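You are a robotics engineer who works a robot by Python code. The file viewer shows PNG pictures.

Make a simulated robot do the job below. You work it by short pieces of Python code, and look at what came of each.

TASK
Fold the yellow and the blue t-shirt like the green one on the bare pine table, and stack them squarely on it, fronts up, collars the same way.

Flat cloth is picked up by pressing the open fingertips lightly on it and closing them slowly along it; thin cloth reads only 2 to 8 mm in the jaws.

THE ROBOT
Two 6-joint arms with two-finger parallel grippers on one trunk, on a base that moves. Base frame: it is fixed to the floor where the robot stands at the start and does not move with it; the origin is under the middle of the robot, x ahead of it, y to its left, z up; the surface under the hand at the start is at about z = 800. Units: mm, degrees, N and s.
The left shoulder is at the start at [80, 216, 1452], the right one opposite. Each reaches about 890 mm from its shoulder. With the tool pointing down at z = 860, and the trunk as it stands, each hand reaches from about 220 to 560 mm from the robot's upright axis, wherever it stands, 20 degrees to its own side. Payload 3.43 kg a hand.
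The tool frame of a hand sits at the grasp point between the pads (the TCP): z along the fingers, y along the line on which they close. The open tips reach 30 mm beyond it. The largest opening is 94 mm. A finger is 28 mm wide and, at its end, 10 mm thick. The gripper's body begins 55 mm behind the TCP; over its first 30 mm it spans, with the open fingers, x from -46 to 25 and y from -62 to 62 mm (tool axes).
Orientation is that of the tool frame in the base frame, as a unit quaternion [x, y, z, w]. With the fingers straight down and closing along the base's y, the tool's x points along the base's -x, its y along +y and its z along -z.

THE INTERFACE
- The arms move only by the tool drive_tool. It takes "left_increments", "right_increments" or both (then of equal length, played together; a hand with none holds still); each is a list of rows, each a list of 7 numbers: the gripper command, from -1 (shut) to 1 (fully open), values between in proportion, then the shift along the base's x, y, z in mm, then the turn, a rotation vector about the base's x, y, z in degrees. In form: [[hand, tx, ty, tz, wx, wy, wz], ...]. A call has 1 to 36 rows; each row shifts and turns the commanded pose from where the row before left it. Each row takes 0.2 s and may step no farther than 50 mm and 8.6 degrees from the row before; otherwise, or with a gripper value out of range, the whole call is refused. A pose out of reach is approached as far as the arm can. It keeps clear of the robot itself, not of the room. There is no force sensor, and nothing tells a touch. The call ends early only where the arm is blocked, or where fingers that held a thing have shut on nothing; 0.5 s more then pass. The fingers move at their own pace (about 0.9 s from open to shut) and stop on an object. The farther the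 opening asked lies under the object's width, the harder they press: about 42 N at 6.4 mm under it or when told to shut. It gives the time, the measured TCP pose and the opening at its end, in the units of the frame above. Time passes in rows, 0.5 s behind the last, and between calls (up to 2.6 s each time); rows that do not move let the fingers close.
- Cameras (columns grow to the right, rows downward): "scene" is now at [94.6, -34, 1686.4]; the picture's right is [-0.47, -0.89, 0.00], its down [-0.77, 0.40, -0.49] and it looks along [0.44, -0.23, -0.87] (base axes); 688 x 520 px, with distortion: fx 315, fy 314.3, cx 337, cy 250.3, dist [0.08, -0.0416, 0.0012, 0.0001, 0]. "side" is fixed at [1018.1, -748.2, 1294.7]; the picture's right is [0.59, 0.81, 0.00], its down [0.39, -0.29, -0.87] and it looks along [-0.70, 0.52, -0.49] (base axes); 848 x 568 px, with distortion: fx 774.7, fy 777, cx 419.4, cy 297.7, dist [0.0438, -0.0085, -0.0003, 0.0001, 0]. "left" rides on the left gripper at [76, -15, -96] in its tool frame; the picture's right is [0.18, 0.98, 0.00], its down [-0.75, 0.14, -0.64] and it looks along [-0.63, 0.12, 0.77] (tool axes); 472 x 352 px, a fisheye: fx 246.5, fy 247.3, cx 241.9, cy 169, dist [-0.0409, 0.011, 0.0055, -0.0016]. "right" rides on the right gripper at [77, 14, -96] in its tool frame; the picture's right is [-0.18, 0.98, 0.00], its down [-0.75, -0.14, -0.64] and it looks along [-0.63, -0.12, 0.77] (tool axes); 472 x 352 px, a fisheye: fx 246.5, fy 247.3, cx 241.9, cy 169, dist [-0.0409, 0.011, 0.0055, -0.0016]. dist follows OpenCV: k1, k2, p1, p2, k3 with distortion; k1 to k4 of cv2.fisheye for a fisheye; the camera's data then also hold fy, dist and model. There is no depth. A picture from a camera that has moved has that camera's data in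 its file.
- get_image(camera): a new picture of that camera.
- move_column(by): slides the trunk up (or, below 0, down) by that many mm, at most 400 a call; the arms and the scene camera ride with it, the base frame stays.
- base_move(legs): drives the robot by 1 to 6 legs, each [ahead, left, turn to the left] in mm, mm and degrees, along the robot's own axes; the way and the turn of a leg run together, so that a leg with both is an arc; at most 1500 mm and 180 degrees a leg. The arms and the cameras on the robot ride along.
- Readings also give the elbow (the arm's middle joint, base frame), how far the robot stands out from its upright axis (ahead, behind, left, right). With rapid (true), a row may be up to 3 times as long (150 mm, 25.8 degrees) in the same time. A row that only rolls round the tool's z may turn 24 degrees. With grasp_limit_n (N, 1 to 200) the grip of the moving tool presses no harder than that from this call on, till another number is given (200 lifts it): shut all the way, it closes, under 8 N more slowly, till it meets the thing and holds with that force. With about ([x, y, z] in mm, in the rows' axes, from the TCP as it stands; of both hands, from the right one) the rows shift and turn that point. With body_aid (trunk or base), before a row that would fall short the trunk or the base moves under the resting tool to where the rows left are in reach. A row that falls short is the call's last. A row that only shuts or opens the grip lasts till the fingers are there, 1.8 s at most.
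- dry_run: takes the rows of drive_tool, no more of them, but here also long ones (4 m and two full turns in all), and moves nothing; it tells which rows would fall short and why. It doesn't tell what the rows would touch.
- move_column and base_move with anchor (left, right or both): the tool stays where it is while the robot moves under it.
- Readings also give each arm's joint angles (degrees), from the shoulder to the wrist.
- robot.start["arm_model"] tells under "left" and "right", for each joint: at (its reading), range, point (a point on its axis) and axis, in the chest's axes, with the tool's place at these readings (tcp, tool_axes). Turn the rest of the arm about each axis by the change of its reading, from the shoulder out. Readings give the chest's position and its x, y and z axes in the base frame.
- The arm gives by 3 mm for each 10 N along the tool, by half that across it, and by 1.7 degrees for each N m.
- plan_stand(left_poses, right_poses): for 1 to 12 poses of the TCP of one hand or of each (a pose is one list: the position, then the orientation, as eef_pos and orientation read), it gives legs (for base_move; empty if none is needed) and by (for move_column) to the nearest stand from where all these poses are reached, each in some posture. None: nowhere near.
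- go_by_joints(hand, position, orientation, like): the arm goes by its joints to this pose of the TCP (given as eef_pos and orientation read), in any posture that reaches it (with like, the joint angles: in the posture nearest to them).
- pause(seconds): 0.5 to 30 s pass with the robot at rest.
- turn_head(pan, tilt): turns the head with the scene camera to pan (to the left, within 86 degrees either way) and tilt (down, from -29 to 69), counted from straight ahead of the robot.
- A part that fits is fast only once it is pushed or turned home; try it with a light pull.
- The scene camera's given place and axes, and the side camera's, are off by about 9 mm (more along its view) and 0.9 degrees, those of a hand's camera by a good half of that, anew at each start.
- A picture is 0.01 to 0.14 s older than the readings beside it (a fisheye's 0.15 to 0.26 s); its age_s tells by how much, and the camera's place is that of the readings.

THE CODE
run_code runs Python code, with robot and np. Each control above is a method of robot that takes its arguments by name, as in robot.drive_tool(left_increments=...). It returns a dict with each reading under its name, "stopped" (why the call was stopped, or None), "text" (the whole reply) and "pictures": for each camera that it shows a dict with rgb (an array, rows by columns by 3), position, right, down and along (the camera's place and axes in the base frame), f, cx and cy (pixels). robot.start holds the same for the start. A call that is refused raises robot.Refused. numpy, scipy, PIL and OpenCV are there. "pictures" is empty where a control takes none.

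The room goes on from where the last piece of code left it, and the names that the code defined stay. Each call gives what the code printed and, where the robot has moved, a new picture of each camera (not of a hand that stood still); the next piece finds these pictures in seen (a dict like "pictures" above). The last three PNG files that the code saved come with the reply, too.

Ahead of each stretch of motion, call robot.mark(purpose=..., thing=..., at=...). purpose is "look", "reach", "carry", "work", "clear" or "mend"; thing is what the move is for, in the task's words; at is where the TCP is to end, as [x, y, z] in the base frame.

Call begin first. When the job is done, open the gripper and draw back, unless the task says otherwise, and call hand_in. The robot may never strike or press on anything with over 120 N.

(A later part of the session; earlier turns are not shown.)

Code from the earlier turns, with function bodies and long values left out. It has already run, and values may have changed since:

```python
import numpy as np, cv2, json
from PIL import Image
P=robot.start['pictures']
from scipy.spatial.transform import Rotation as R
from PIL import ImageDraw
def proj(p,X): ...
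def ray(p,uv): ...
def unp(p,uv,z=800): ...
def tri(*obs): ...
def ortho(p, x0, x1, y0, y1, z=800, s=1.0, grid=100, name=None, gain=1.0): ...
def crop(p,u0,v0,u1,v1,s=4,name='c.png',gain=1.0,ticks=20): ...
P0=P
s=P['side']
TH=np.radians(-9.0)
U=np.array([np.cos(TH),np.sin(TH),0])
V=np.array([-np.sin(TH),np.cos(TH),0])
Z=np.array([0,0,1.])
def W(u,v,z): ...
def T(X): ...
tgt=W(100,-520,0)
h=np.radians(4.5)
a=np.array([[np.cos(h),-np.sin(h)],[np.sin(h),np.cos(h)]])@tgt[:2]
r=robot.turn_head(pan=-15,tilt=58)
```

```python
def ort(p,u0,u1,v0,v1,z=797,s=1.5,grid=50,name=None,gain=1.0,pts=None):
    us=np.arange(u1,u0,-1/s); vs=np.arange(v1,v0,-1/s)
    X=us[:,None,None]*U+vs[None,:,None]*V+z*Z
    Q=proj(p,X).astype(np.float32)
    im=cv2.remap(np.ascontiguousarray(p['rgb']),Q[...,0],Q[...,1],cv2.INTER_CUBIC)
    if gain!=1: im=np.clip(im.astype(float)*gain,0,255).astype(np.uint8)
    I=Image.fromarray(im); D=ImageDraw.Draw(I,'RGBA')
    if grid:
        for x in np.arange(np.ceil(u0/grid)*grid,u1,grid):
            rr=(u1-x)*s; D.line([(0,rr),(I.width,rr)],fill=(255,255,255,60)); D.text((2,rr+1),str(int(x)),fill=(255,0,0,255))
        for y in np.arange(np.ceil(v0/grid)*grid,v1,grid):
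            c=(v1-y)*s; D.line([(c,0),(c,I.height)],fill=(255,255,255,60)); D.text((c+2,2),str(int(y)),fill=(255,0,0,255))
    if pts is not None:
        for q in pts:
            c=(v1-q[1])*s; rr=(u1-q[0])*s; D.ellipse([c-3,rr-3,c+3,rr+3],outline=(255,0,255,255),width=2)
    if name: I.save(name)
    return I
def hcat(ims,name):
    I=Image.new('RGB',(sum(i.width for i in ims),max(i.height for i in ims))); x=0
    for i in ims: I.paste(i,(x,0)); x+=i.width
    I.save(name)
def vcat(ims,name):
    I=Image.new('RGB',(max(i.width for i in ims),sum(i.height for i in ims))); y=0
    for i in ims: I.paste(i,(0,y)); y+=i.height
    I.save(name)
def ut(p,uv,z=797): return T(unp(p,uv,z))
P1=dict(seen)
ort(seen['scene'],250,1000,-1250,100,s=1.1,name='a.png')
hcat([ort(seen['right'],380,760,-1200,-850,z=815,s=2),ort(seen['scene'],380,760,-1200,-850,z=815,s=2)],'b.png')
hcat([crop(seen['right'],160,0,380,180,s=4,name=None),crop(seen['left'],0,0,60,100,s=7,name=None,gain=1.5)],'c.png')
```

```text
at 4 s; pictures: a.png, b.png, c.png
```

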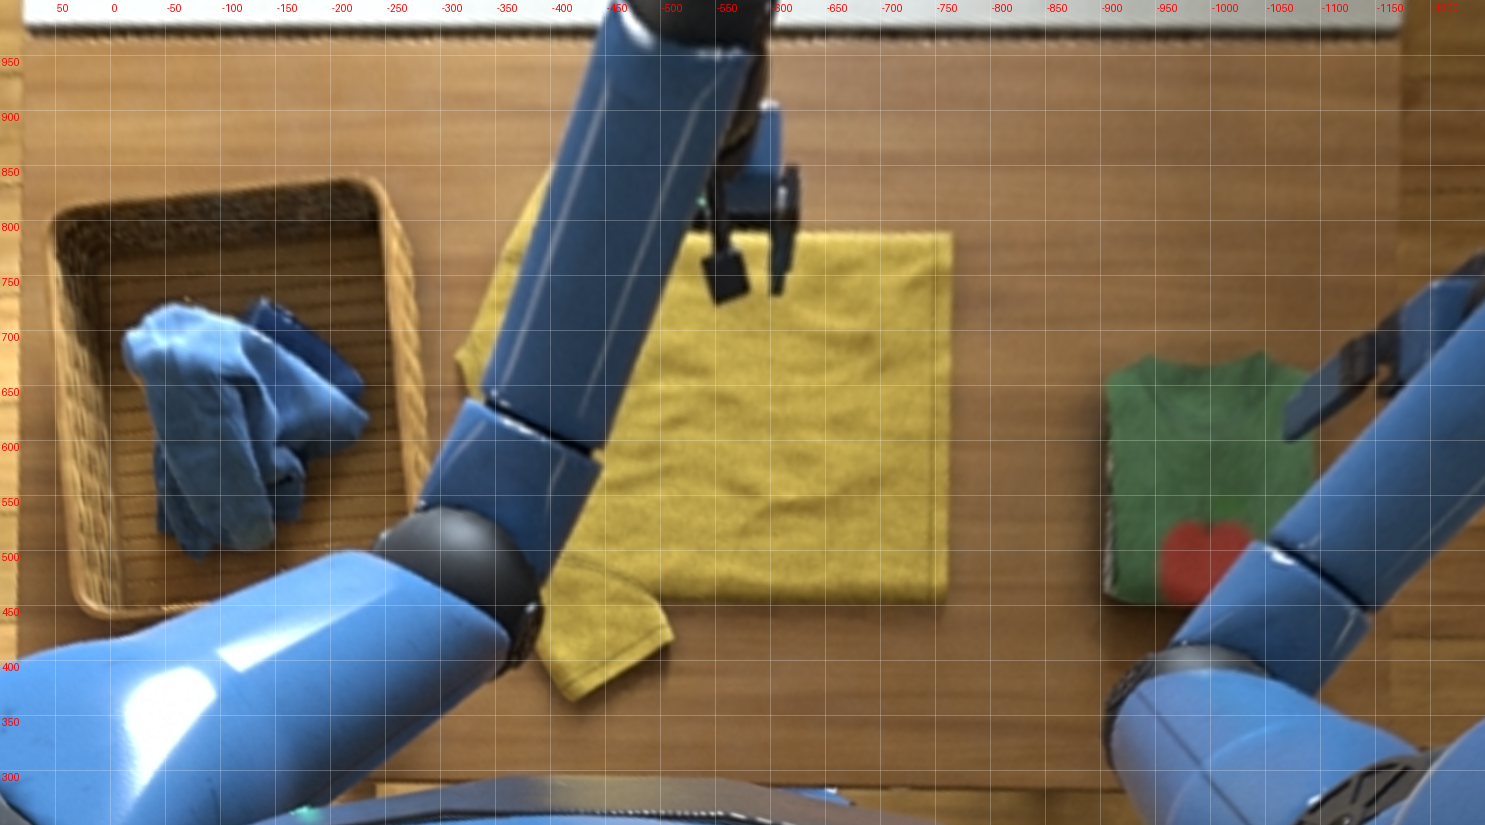

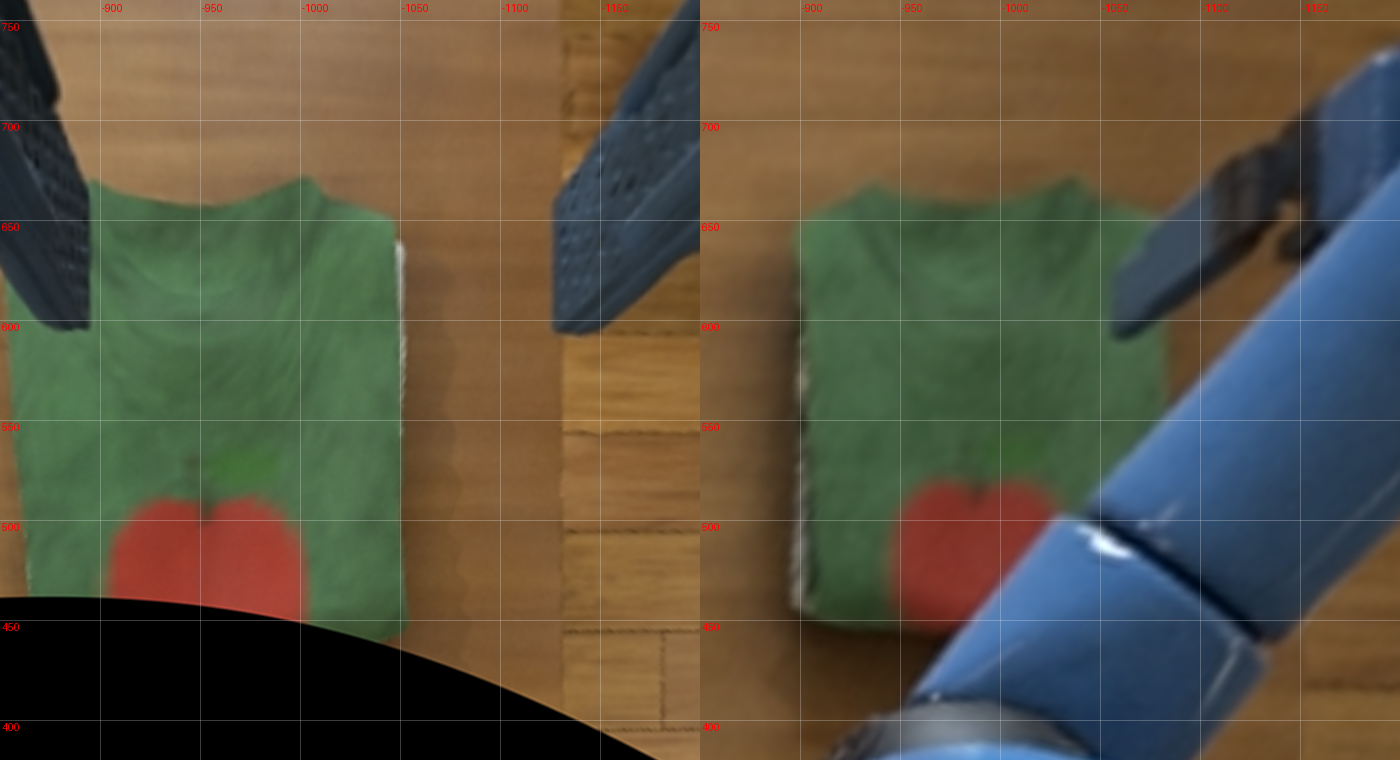

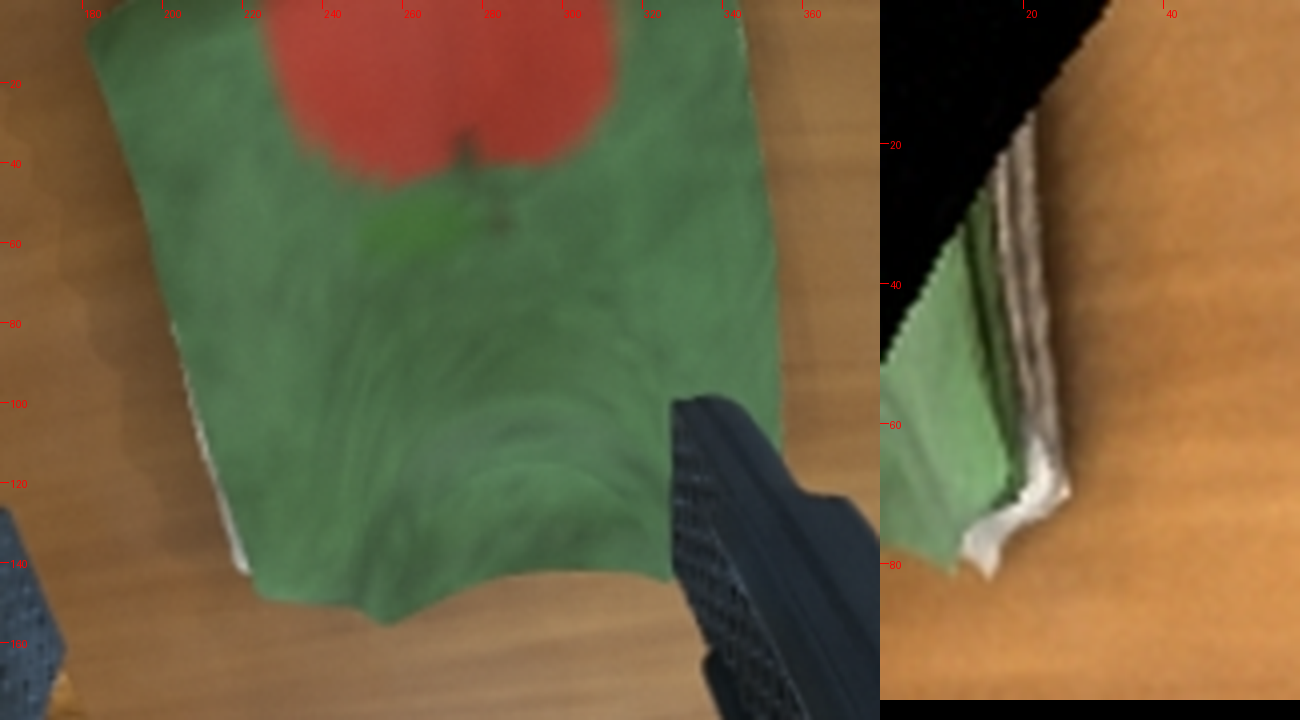

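```python
hcat([ort(P0['right'],330,930,-800,-250,s=1.3),ort(P1['left'],330,930,-800,-250,s=1.3)],'a.png')
hcat([ort(P0['scene'],330,930,-800,-250,s=1.3),ort(P1['side'],330,930,-800,-250,s=1.3)],'b.png')
def tipcorners(pos,quat,gap):
    Rm=R.from_quat(quat).as_matrix(); L=[]
    for sy in(-1,1):
        for dx in(-1,1):
            for dy in(0,10): L.append(np.array(pos)+Rm@np.array([dx*8,sy*(gap/2+dy),30]))
    return np.array(L)
def mark_pts(p,X,box,s=5):
    I=crop(p,*box,s=s,name=None); D=ImageDraw.Draw(I)
    for u,v in proj(p,X):
        x=(u-box[0]+.5)*s; y=(v-box[1]+.5)*s; D.ellipse([x-2,y-2,x+2,y+2],fill=(255,0,255))
    return I
r1=r
XL=tipcorners(r['left_eef_pos'],r['left_orientation'],94); XR=tipcorners(r['right_eef_pos'],r['right_orientation'],94)
vcat([mark_pts(P1['left'],XL,(120,90,380,180)),mark_pts(P1['right'],XR,(120,80,380,170)),mark_pts(P1['side'],XL,(60,330,320,420))],'c.png')
```

```text
at 4 s; pictures: a.png, b.png, c.png
```

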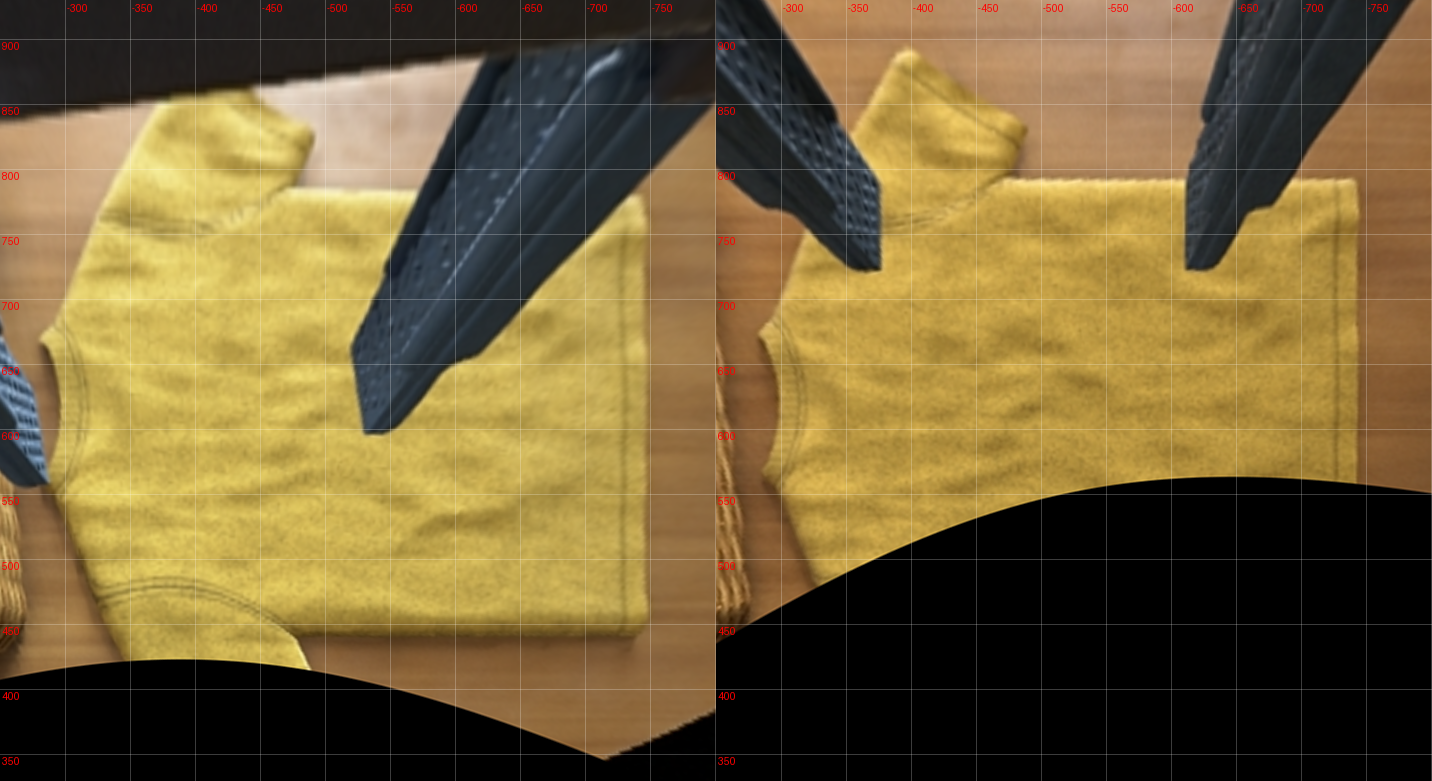

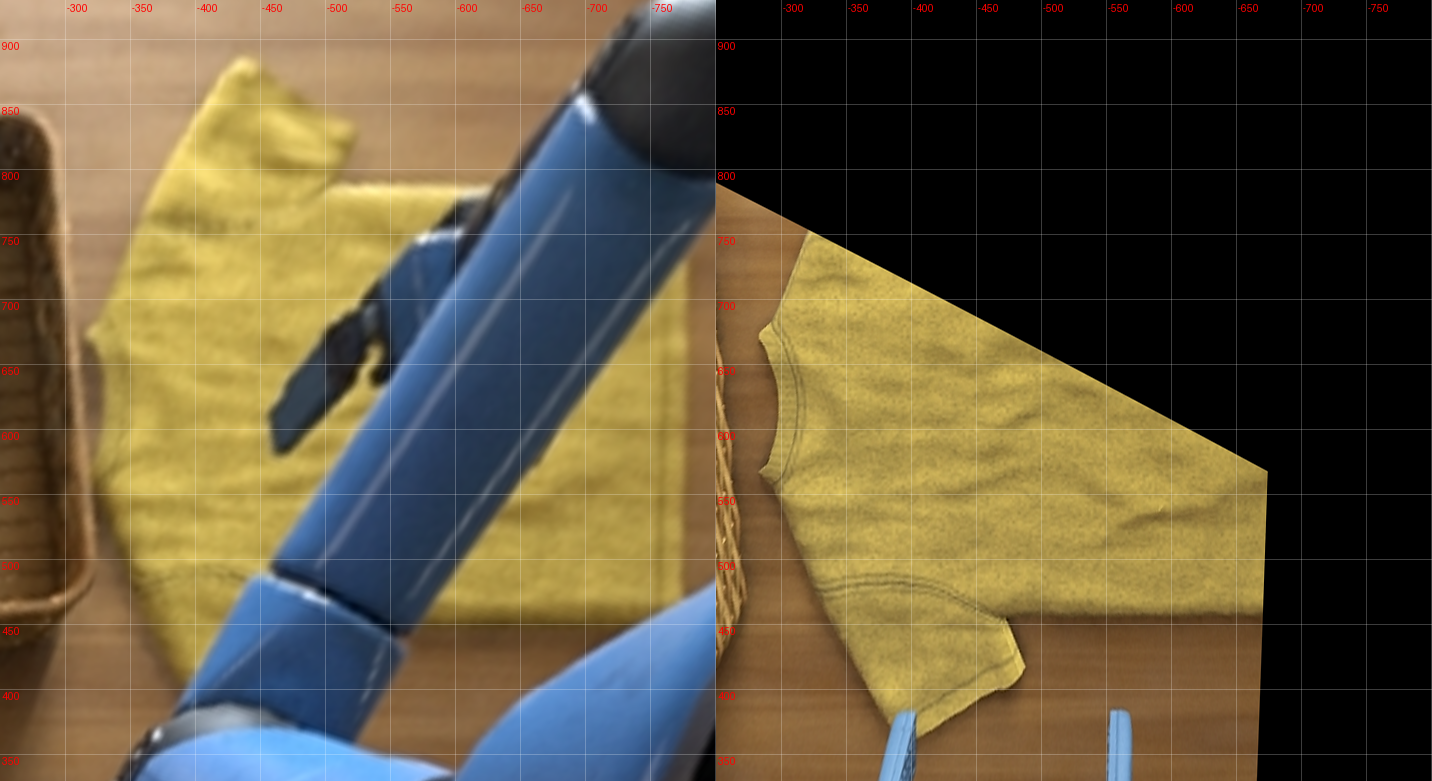

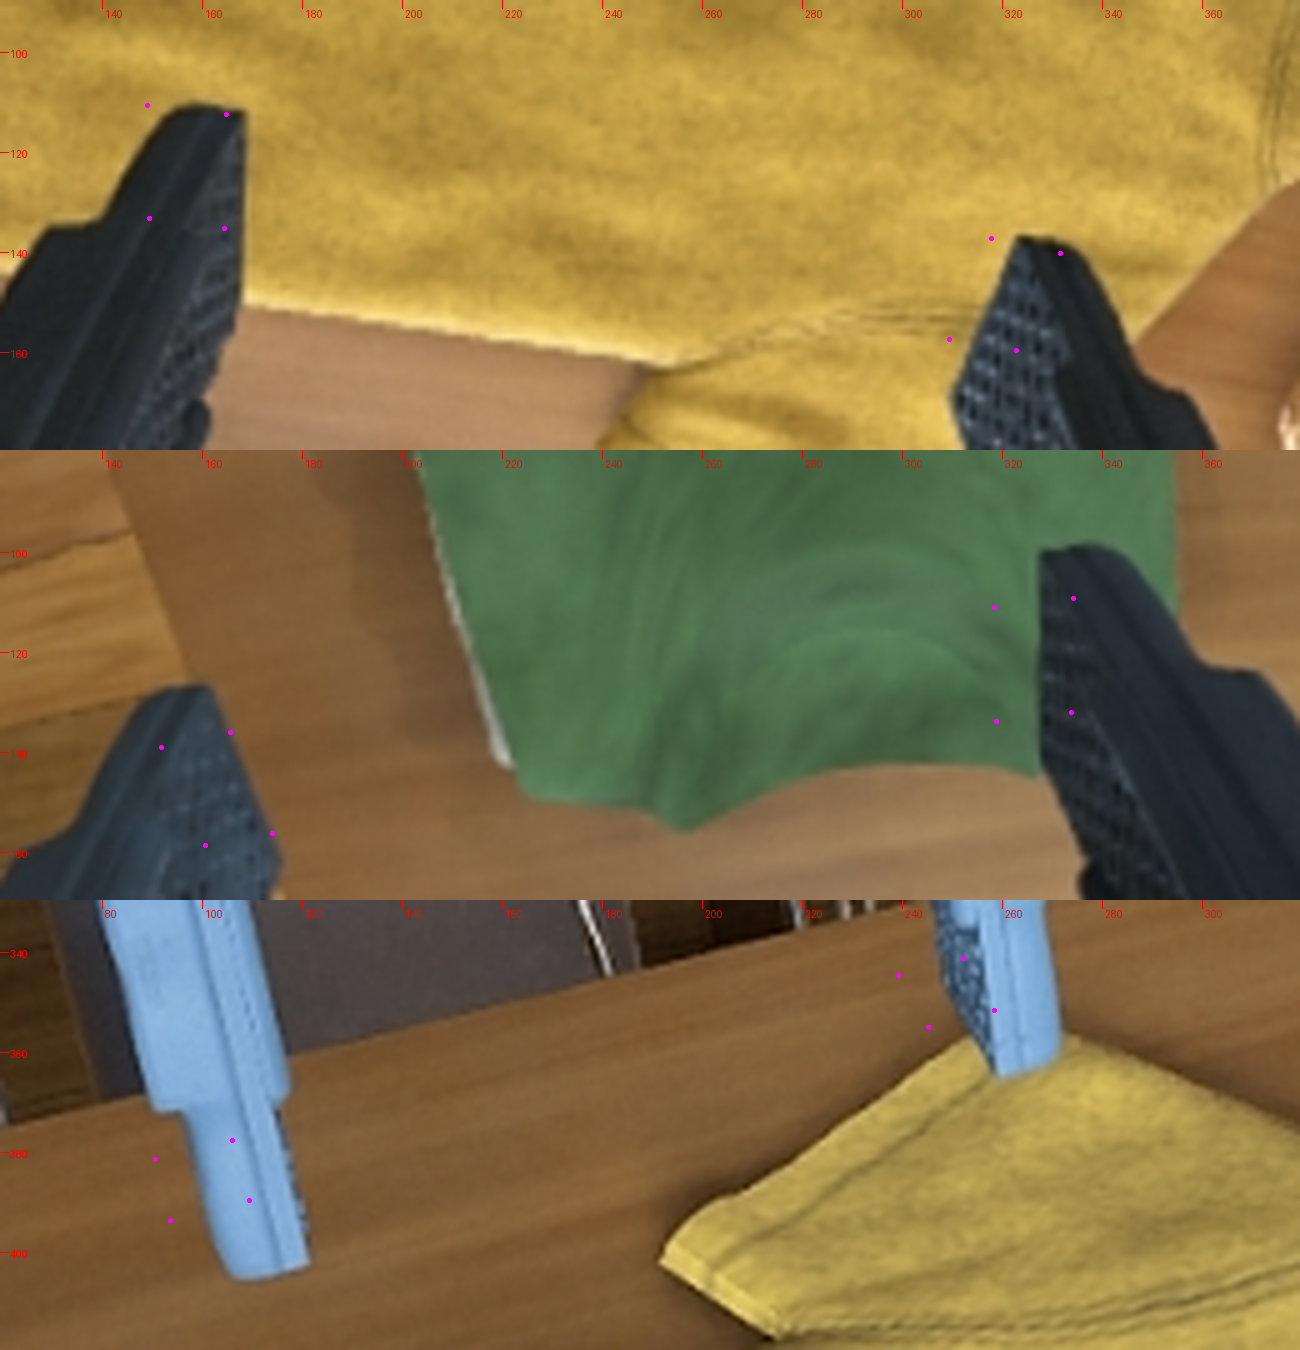

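```python
vcat([Image.fromarray(np.hstack([np.array(crop(P0['side'],205,240,355,300,s=5,name=None,ticks=10)),np.array(crop(P0['side'],650,150,770,210,s=5,name=None,ticks=10))])),
      Image.fromarray(np.hstack([np.array(crop(P0['scene'],230,220,290,280,s=6,name=None,ticks=10)),np.array(crop(P0['scene'],395,185,455,245,s=6,name=None,ticks=10)),np.array(crop(P1['scene'],285,215,335,275,s=6,name=None,ticks=10)),np.array(crop(P1['scene'],445,215,495,275,s=6,name=None,ticks=10))])),
      crop(P1['scene'],210,220,490,400,s=4,name=None,ticks=10)],'a.png')
crop(P1['left'],60,0,430,230,s=4,name='b.png',ticks=10)
crop(P0['right'],0,0,350,250,s=4,name='c.png',ticks=10)
```

```text
at 4 s; pictures: a.png, b.png, c.png
```

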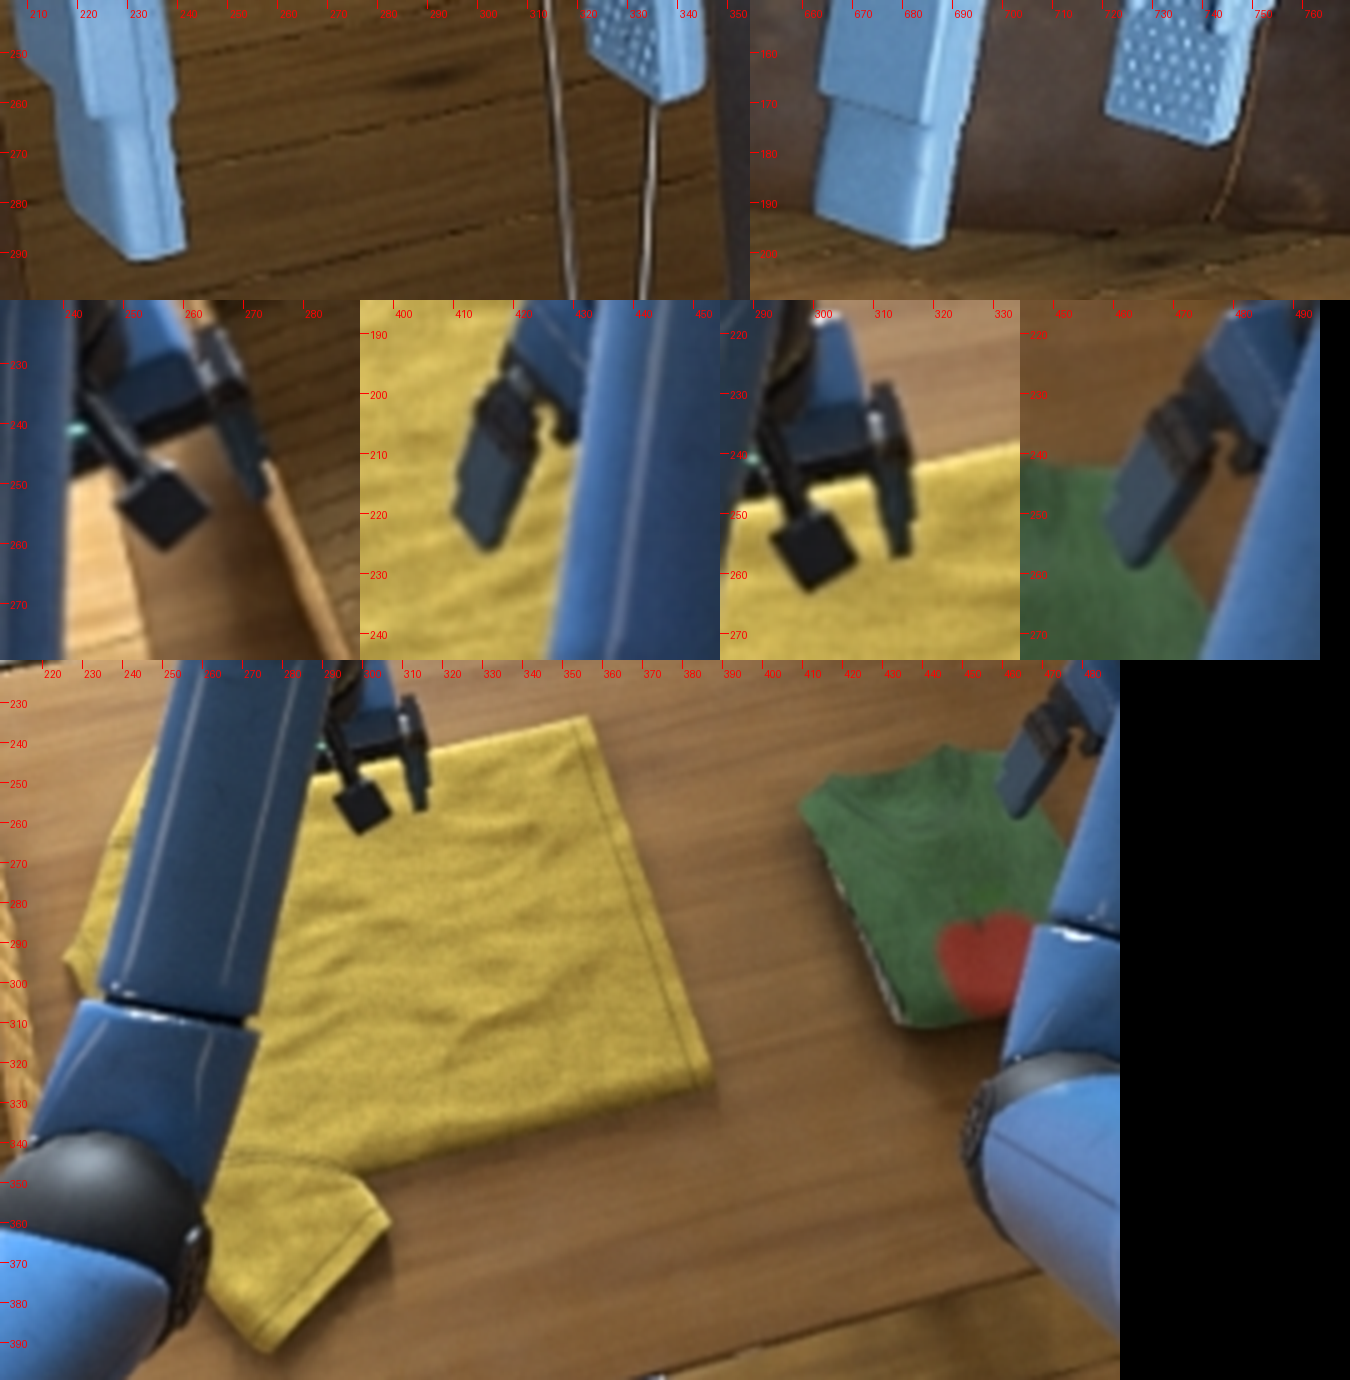

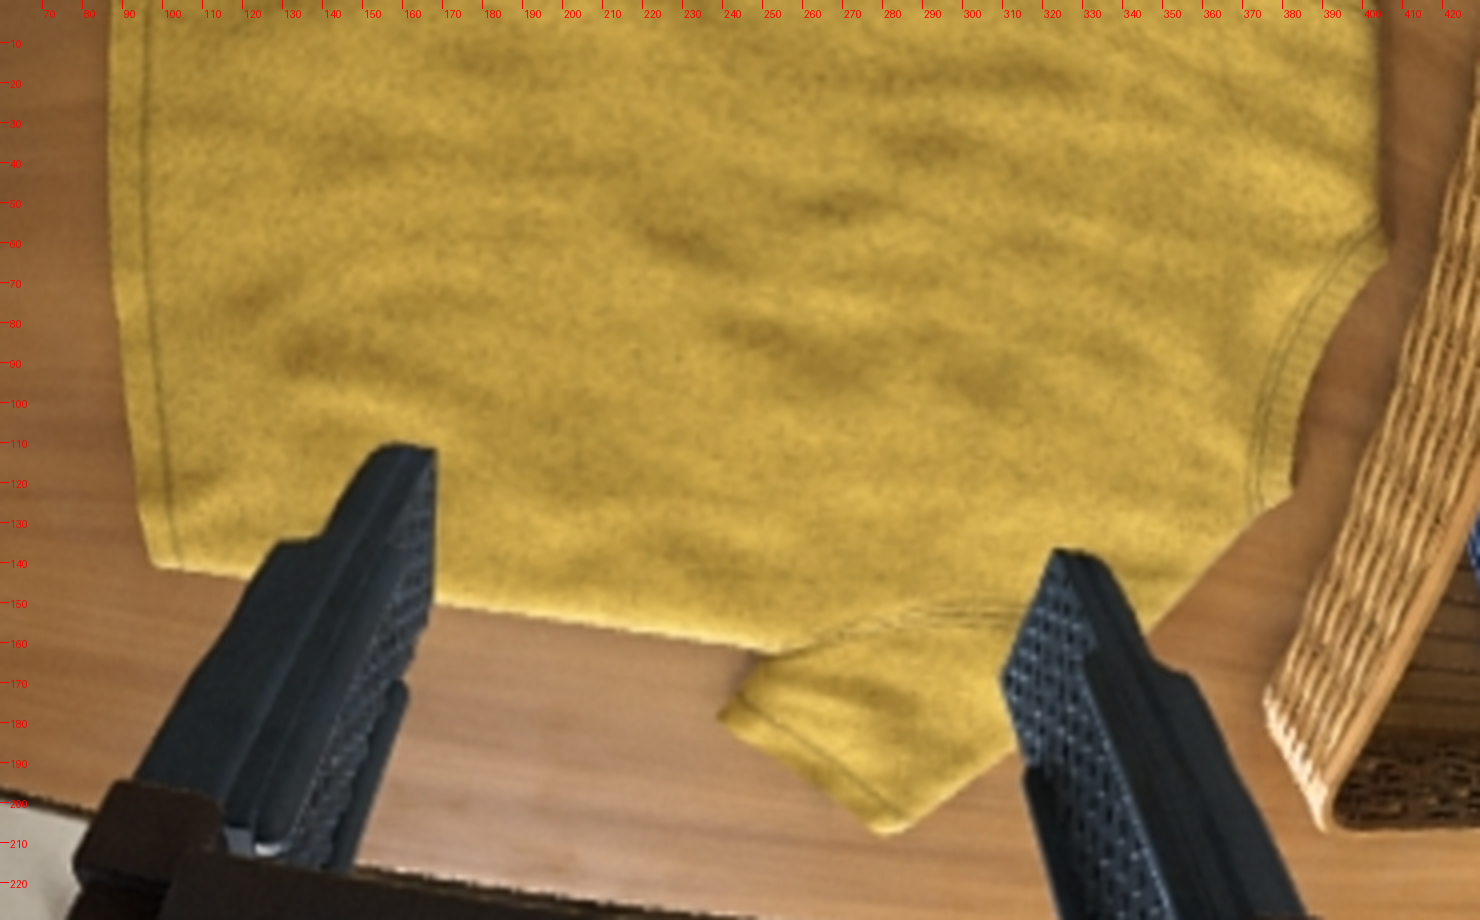

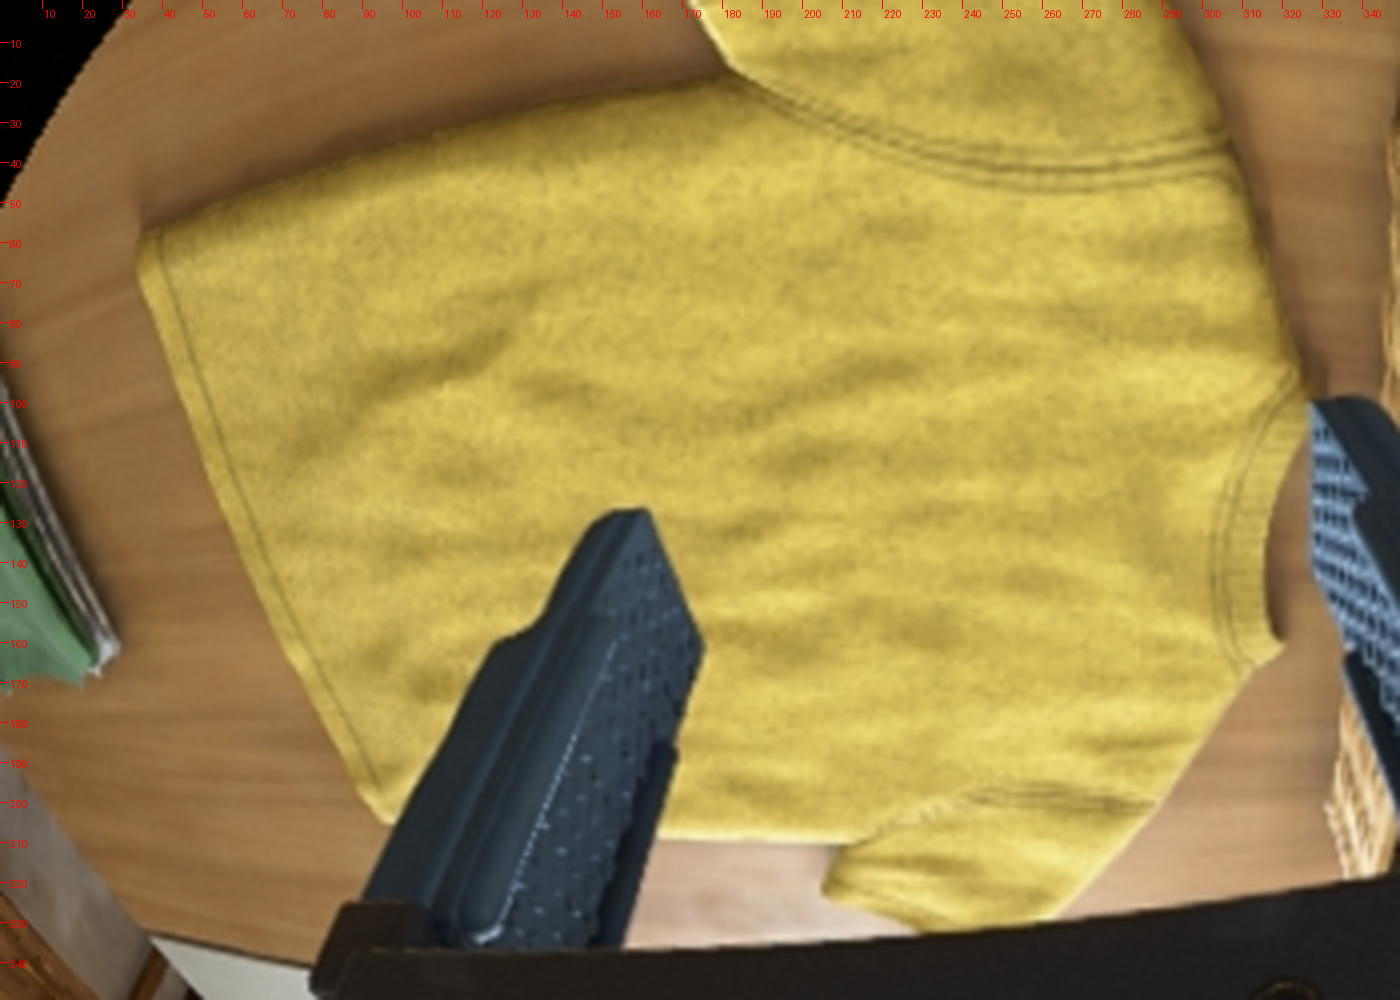

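```python
from scipy.optimize import least_squares
CAMS=['scene','side','left','right']
def corr(p,c):
    M=np.stack([p['right'],p['down'],p['along']],1)
    q=dict(p); q['position']=p['position']+M@c[:3]
    M2=M@R.from_rotvec(np.radians(c[3:6])).as_matrix()
    q['right'],q['down'],q['along']=M2[:,0],M2[:,1],M2[:,2]; return q
S0=robot.start
def tp(rd,h,x,y,z=30): return np.array(rd[h+'_eef_pos'])+R.from_quat(rd[h+'_orientation']).apply([x,y,z])
fixed=[('left',P1,tp(r1,'left',14,-47),(168.3,111.5)),('left',P1,tp(r1,'left',-14,-47),(168,149)),('left',P1,tp(r1,'left',14,47),(322.7,136.5)),('left',P1,tp(r1,'left',-14,47),(309.7,169)),
('right',P0,tp(S0,'right',14,-47),(161.3,126.5)),('right',P0,tp(S0,'right',-14,-47),(175.3,161.5)),('right',P0,tp(S0,'right',14,47),(327,100)),('right',P0,tp(S0,'right',-14,47),(327.3,141)),
('side',P0,tp(S0,'right',-14,-47),(241.7,289.3)),('side',P0,tp(S0,'right',-14,47),(336.5,260.3)),('side',P0,tp(S0,'right',14,47),(322.3,250.3)),
('side',P0,tp(S0,'left',-14,-47),(688.3,197.3)),('side',P0,tp(S0,'left',-14,47),(741.5,178.5)),('side',P0,tp(S0,'left',14,47),(720.5,172.3)),
('side',P1,tp(r1,'left',-14,-47),(121.3,402)),('side',P1,tp(r1,'left',-14,47),(259,364.7)),
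('scene',P0,tp(S0,'right',14,54),(415,226)),('scene',P0,tp(S0,'right',-14,55),(410,219.5)),('scene',P0,tp(S0,'left',14,-51),(272.7,253)),
('scene',P1,tp(r1,'left',14,-51),(314.5,257.3)),('scene',P1,tp(r1,'right',14,54),(463.5,259)),('scene',P1,tp(r1,'right',-14,55),(458.5,252))]
free={'A':[('left',P1,(405.8,64.5)),('side',P0,(427.5,425))],
'B':[('left',P1,(382.3,123)),('right',P0,(320.3,161)),('side',P0,(482.3,490)),('scene',P1,(225,294)),('scene',P0,(365.3,216))],
'C':[('right',P0,(182,18)),('side',P0,(215,417)),('scene',P1,(299,348))],
'D':[('left',P1,(252,162.5)),('right',P0,(213,210)),('scene',P0,(400.5,181))],
'E':[('right',P0,(33.5,59)),('scene',P1,(388,326)),('scene',P0,(517,228))],
'F':[('left',P1,(97.5,140.5)),('right',P0,(94.5,205)),('scene',P1,(356,233.5))],
'G':[('side',P0,(268,355)),('scene',P1,(276,393))],
'H':[('side',P0,(192,402)),('scene',P1,(307,360))],
'I':[('left',P1,(280,207.5)),('scene',P0,(375,165))],
'J':[('left',P1,(238.5,178.5)),('right',P0,(204.7,222)),('scene',P0,(402,170))],
'K':[('right',P0,(36.5,233)),('scene',P0,(532.5,108)),('scene',P1,(443,174))]}
def fit(fixed,free):
    names=list(free); X0=[tri(*[(PP[c],uv) for c,PP,uv in free[n]])[0] for n in names]
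    def res(x):
        C={c:x[6*i:6*i+6] for i,c in enumerate(CAMS)}; out=[]
        for c,PP,X,uv in fixed: out+=list((proj(corr(PP[c],C[c]),X)-uv)/1.0)
        for i,n in enumerate(names):
            for c,PP,uv in free[n]: out+=list((proj(corr(PP[c],C[c]),x[24+3*i:27+3*i])-uv)/1.0)
        for c in CAMS:
            k=1 if c in('scene','side') else .55
            out+=list(C[c]/np.array([7,7,10,.7,.7,.7])/k)
        return np.array(out)
    o=least_squares(res,np.r_[np.zeros(24),np.ravel(X0)],loss='soft_l1')
    C={c:o.x[6*i:6*i+6] for i,c in enumerate(CAMS)}
    for c in CAMS: print(c,C[c].round(2))
    for i,n in enumerate(names): print(n,T(o.x[24+3*i:27+3*i]))
    print(o.fun[:-24].round(1))
    return C
CAL=fit(fixed,free)
def cp(PP): return {c:corr(PP[c],CAL[c]) for c in PP}
```

```text
scene [-1.26 -0.3  -9.22 -0.55 -0.99 -0.21]
side [-3.09  0.93  1.48  0.48 -0.44  0.47]
left [-1.88 -3.11 -2.31  0.32 -0.02  0.32]
right [-0.83 -1.49  8.83 -0.46 -0.52 -0.28]
A [ 563.6 -293.2  805.3]
B [ 666.7 -290.7  802.4]
C [ 446.9 -478.9  804.1]
D [ 789.6 -476.1  792.9]
E [ 447.7 -737.6  801.1]
F [ 778.5 -740.3  802.5]
G [ 354.1 -394.8  801.2]
H [ 410.6 -494.4  805. ]
I [ 871.3 -407.7  808.8]
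J [ 818.5 -494.2  802.9]
K [  969.1 -1146.6   790.1]
[ 0.4 -0.6  0.   0.9  0.1 -0.8 -1.5  0.9 -0.1 -0.8  1.5  1.4  0.  -1.
 -0.3  0.3  0.7 -0.6 -0.1 -0.2 -1.  -0.4  0.6 -0.1  0.1  0.2 -0.3  0.
  0.6 -0.1 -1.   1.   1.2  0.4  0.  -0.5  0.3  0.2 -0.1  0.3  0.2 -0.
 -0.1 -1.9  0.8  0.1 -0.3  0.3 -0.2 -0.4 -0.4  0.4  0.2 -0.2  0.1 -0.1
 -0.6  0.8 -0.3  0.1  0.4 -0.   0.3  0.2  0.4  0.  -0.7 -0.5 -0.6 -1.7
  0.1  0.1 -0.5 -0.9  0.9  4.8 -0.3 -0.4  0.7  0.5  0.1  0.  -0.4  0.1
 -2.1  0.   0.1 -0.   0.3 -0.  -0.   0.1  0.   0.2 -0.1 -0.1 -0.   0.4
 -0.2  0.6 -0.4 -0.3 -0.3 -0.2 -0.1 -0.1]
at 4 s; pictures: none, as the robot has not moved
```

```python
Q0=cp(P0); Q1=cp(P1)
print('collar R tip',T(tri((Q1['scene'],(445.5,240.5)),(Q1['right'],(256.5,155.5)))[0]))
print('collar L tip',T(tri((Q1['scene'],(417,248)),(Q1['right'],(327,145)),(Q0['right'],(20,171.5)),(Q1['left'],(10,81)))[0]))
print('apple notch',T(tri((Q1['scene'],(454.3,286)),(Q1['right'],(275.5,36)))[0]))
hcat([ort(Q1['right'],380,760,-1150,-800,z=835,s=2),ort(Q1['scene'],380,760,-1150,-800,z=835,s=2)],'b.png')
# arm model
AM=robot.start['arm_model']
def fk(h,q,chest=None):
    m=AM[h]; Rm=np.eye(3); t=np.zeros(3); pts=[]
    for i in range(7):
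        pts.append(Rm@np.array(m['point'][i])+t)
        ax=np.array(m['axis'][i]); 
        if np.linalg.norm(ax)<.5: continue
        Ri=R.from_rotvec(ax/np.linalg.norm(ax)*np.radians(q[i]-m['at'][i])).as_matrix(); p=np.array(m['point'][i])
        t=Rm@(p-Ri@p)+t; Rm=Rm@Ri
    return Rm@np.array(m['tcp'])+t, Rm@np.array(m['tool_axes']).T, np.array(pts)
def ik(h,pos,Rt,q0,cpos,cR):
    p=cR.T@(np.array(pos)-cpos); Rr=cR.T@Rt; idx=[0,1,3,4,5,6]; rg=np.array(AM[h]['range'])[idx]
    def f(x):
        q=np.zeros(7); q[idx]=x; a,b,_=fk(h,q); return np.r_[a-p,R.from_matrix(b@Rr.T).as_rotvec()*300]
    o=least_squares(f,np.clip(np.array(q0)[idx],rg[:,0]+.1,rg[:,1]-.1),bounds=(rg[:,0],rg[:,1]))
    q=np.zeros(7); q[idx]=o.x; pts=fk(h,q)[2]@cR.T+cpos
    return q,np.linalg.norm(o.fun),pts
print(fk('left',r1['left_joint angles'])[0], fk('left',[0,0,0,0,0,0,0])[2].round())
```

```text
collar R tip [  660.3 -1006.2   829.6]
collar L tip [ 660.  -907.   825.3]
apple notch [ 503.7 -960.8  831.6]
[ 531.81273314   -1.83271278 -440.25518062] [[  80.  216.  102.]
 [  80.  216.    0.]
 [  80.  216. -109.]
 [ 117.  216. -362.]
 [  80.  216. -464.]
 [  80.  216. -680.]
 [  80.  216. -750.]]
at 4 s; pictures: b.png
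```

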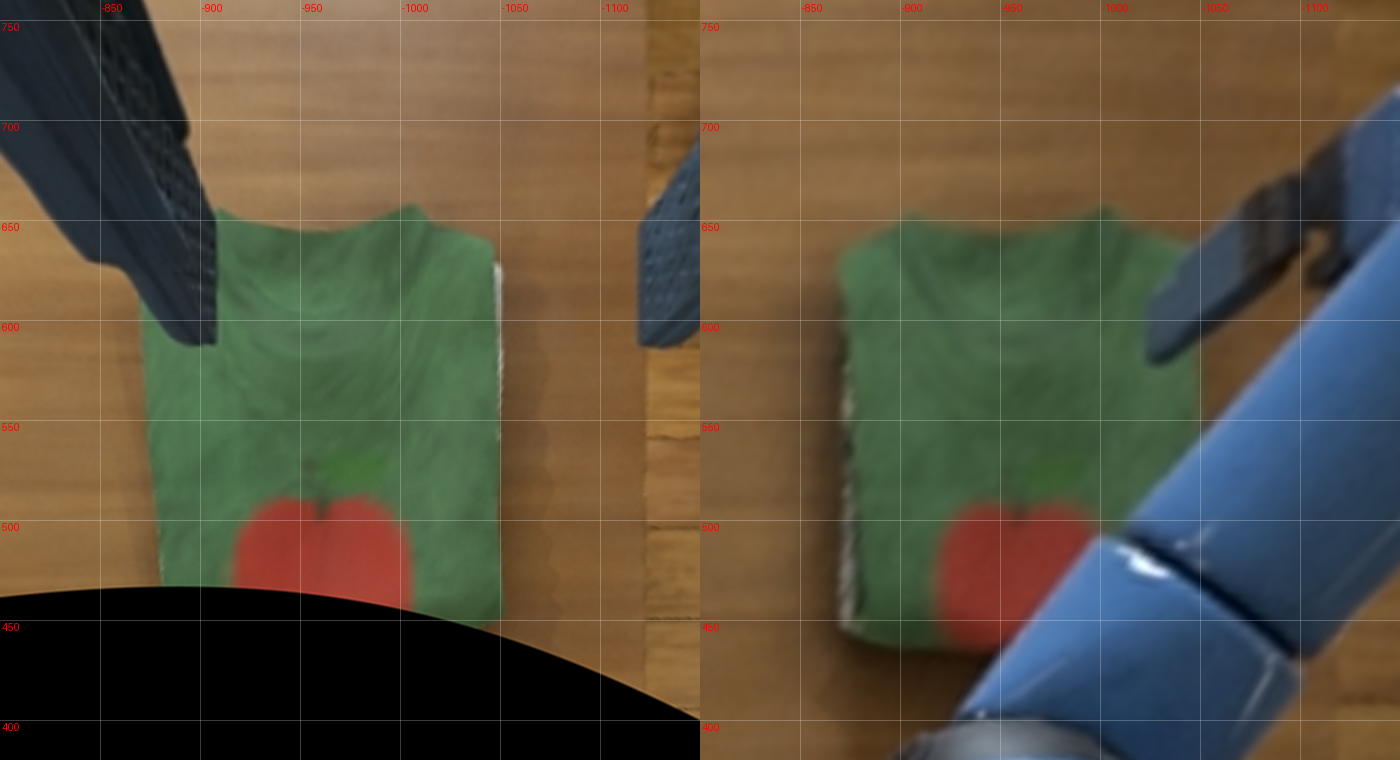

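```python
crop(P0['side'],290,0,550,330,s=3,name='a.png',gain=1.3)
crop(P1['side'],0,0,300,400,s=2.6,name='b.png',gain=1.3)
```

```text
at 4 s; pictures: a.png, b.png
```

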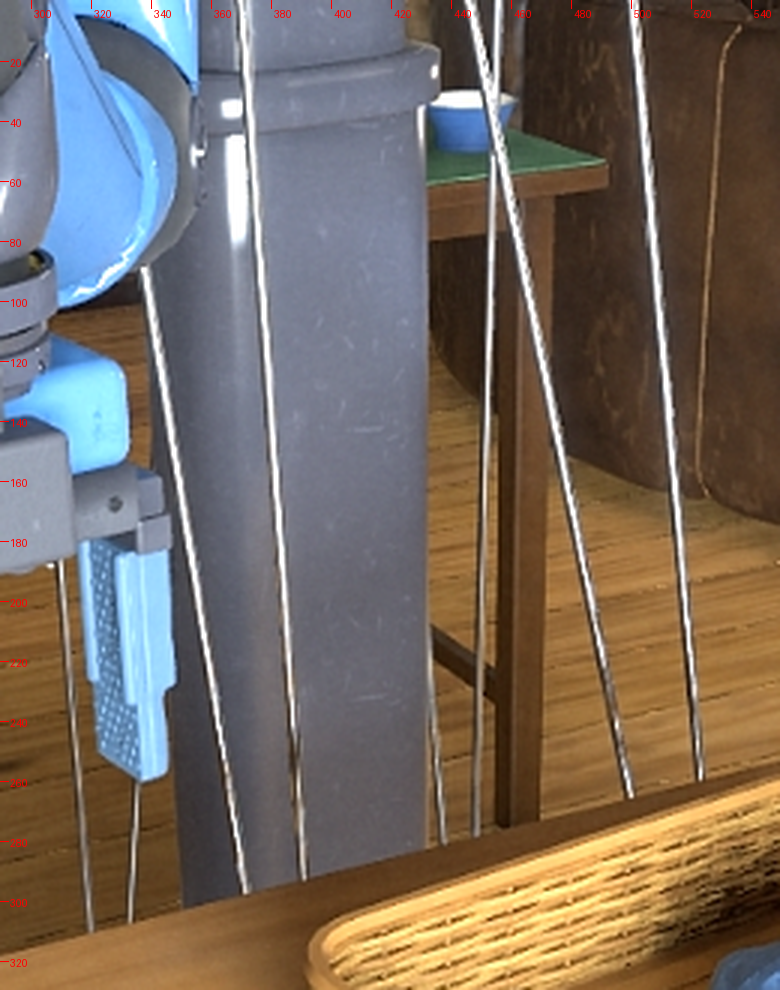

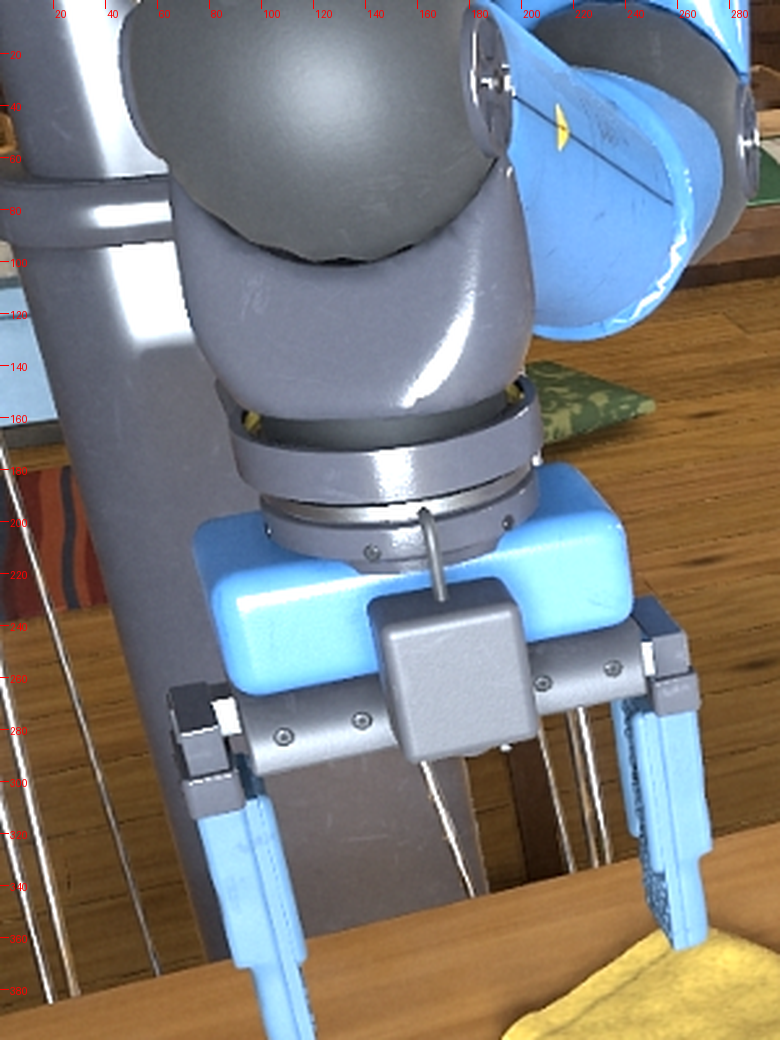

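```python
rods0=[((309.5,186),(319.5,309)),((335,260),(333,306)),((338,88),(371.5,296)),((371,0),(391,292)),((433,215),(437.5,280)),((455.5,0),(448,277)),((447,0),(499.5,264)),((501,0),(523,258))]
rods1=[((0,312),(19,384)),((0,258),(28,381)),((0,168),(60,373)),((163,293),(181,343)),((208,281),(220,334)),((219,273),(228,332)),((224,272),(233,331))]
def line_at(p,rod,z,cpos,cR):
    d=ray(p,rod); n=np.cross(d[0],d[1]); n=cR.T@n; c=cR.T@(p['position']-np.array([cpos[0],cpos[1],0]))
    return np.array([n[0],n[1],n[2]*z-n@c])/np.hypot(n[0],n[1])
cR0=np.array(S0['chest axes']); cR1=np.array(r1['chest axes'])
print(cR1@np.array([1,0,0]))
for z in (800,):
    L0=[line_at(Q0['side'],a,z,S0['chest position'],cR0) for a in rods0]
    L1=[line_at(Q1['side'],a,z,r1['chest position'],cR1) for a in rods1]
    I=Image.new('RGB',(900,900),'white'); D=ImageDraw.Draw(I)
    def dl(l,col,m=1):
        pts=[(450-m*(-(l[0]*x+l[2])/l[1])*1.3,450-x*1.3) for x in(-340,340)]; D.line(pts,fill=col)
    for g in range(-300,301,100): D.line([(0,450+g*1.3),(900,450+g*1.3)],fill=(220,220,220)); D.line([(450+g*1.3,0),(450+g*1.3,900)],fill=(220,220,220))
    for l in L0: dl(l,'red'); dl(l,'orange',-1)
    for l in L1: dl(l,'blue'); dl(l,'cyan',-1)
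    for a in [((343,170),(350,290)),((432,60),(431,280))]: dl(line_at(Q0['side'],a,z,S0['chest position'],cR0),'black')
    for a in [((8,110),(80,366)),((177,295),(187,342))]: dl(line_at(Q1['side'],a,z,r1['chest position'],cR1),'black')
    I.save('a.png')
```

```text
[9.873e-01 1.589e-01 2.000e-04]
at 4 s; pictures: a.png
```

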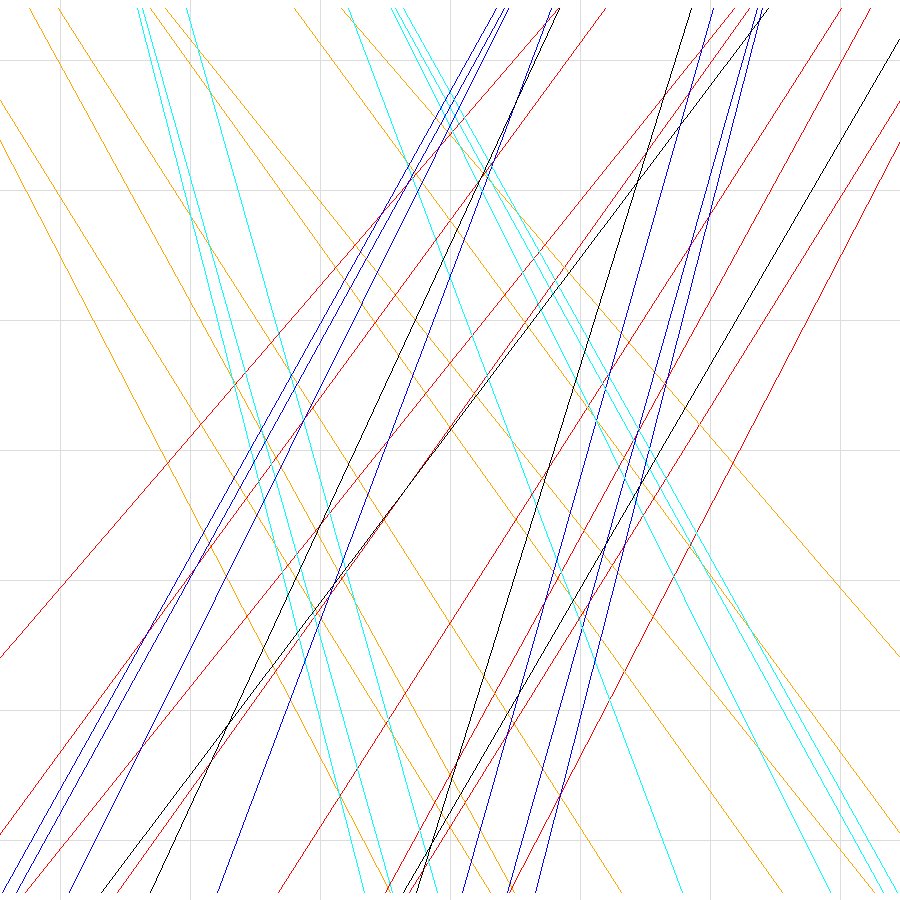

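```python
cR0=np.array(S0['chest axes']).T; cR1=np.array(r1['chest axes']).T
for z in (800,):
    L0=[line_at(Q0['side'],a,z,S0['chest position'],cR0) for a in rods0]
    L1=[line_at(Q1['side'],a,z,r1['chest position'],cR1) for a in rods1]
    I=Image.new('RGB',(900,900),'white'); D=ImageDraw.Draw(I)
    for g in range(-300,301,100): D.line([(0,450+g*1.3),(900,450+g*1.3)],fill=(220,220,220)); D.line([(450+g*1.3,0),(450+g*1.3,900)],fill=(220,220,220))
    for l in L0: dl(l,'red'); dl(l,'orange',-1)
    for l in L1: dl(l,'blue'); dl(l,'cyan',-1)
    for a in [((343,170),(350,290)),((432,60),(431,280))]: dl(line_at(Q0['side'],a,z,S0['chest position'],cR0),'black')
    for a in [((8,110),(80,366)),((177,295),(187,342))]: dl(line_at(Q1['side'],a,z,r1['chest position'],cR1),'black')
    I.save('a.png')
```

```text
at 4 s; pictures: a.png
```

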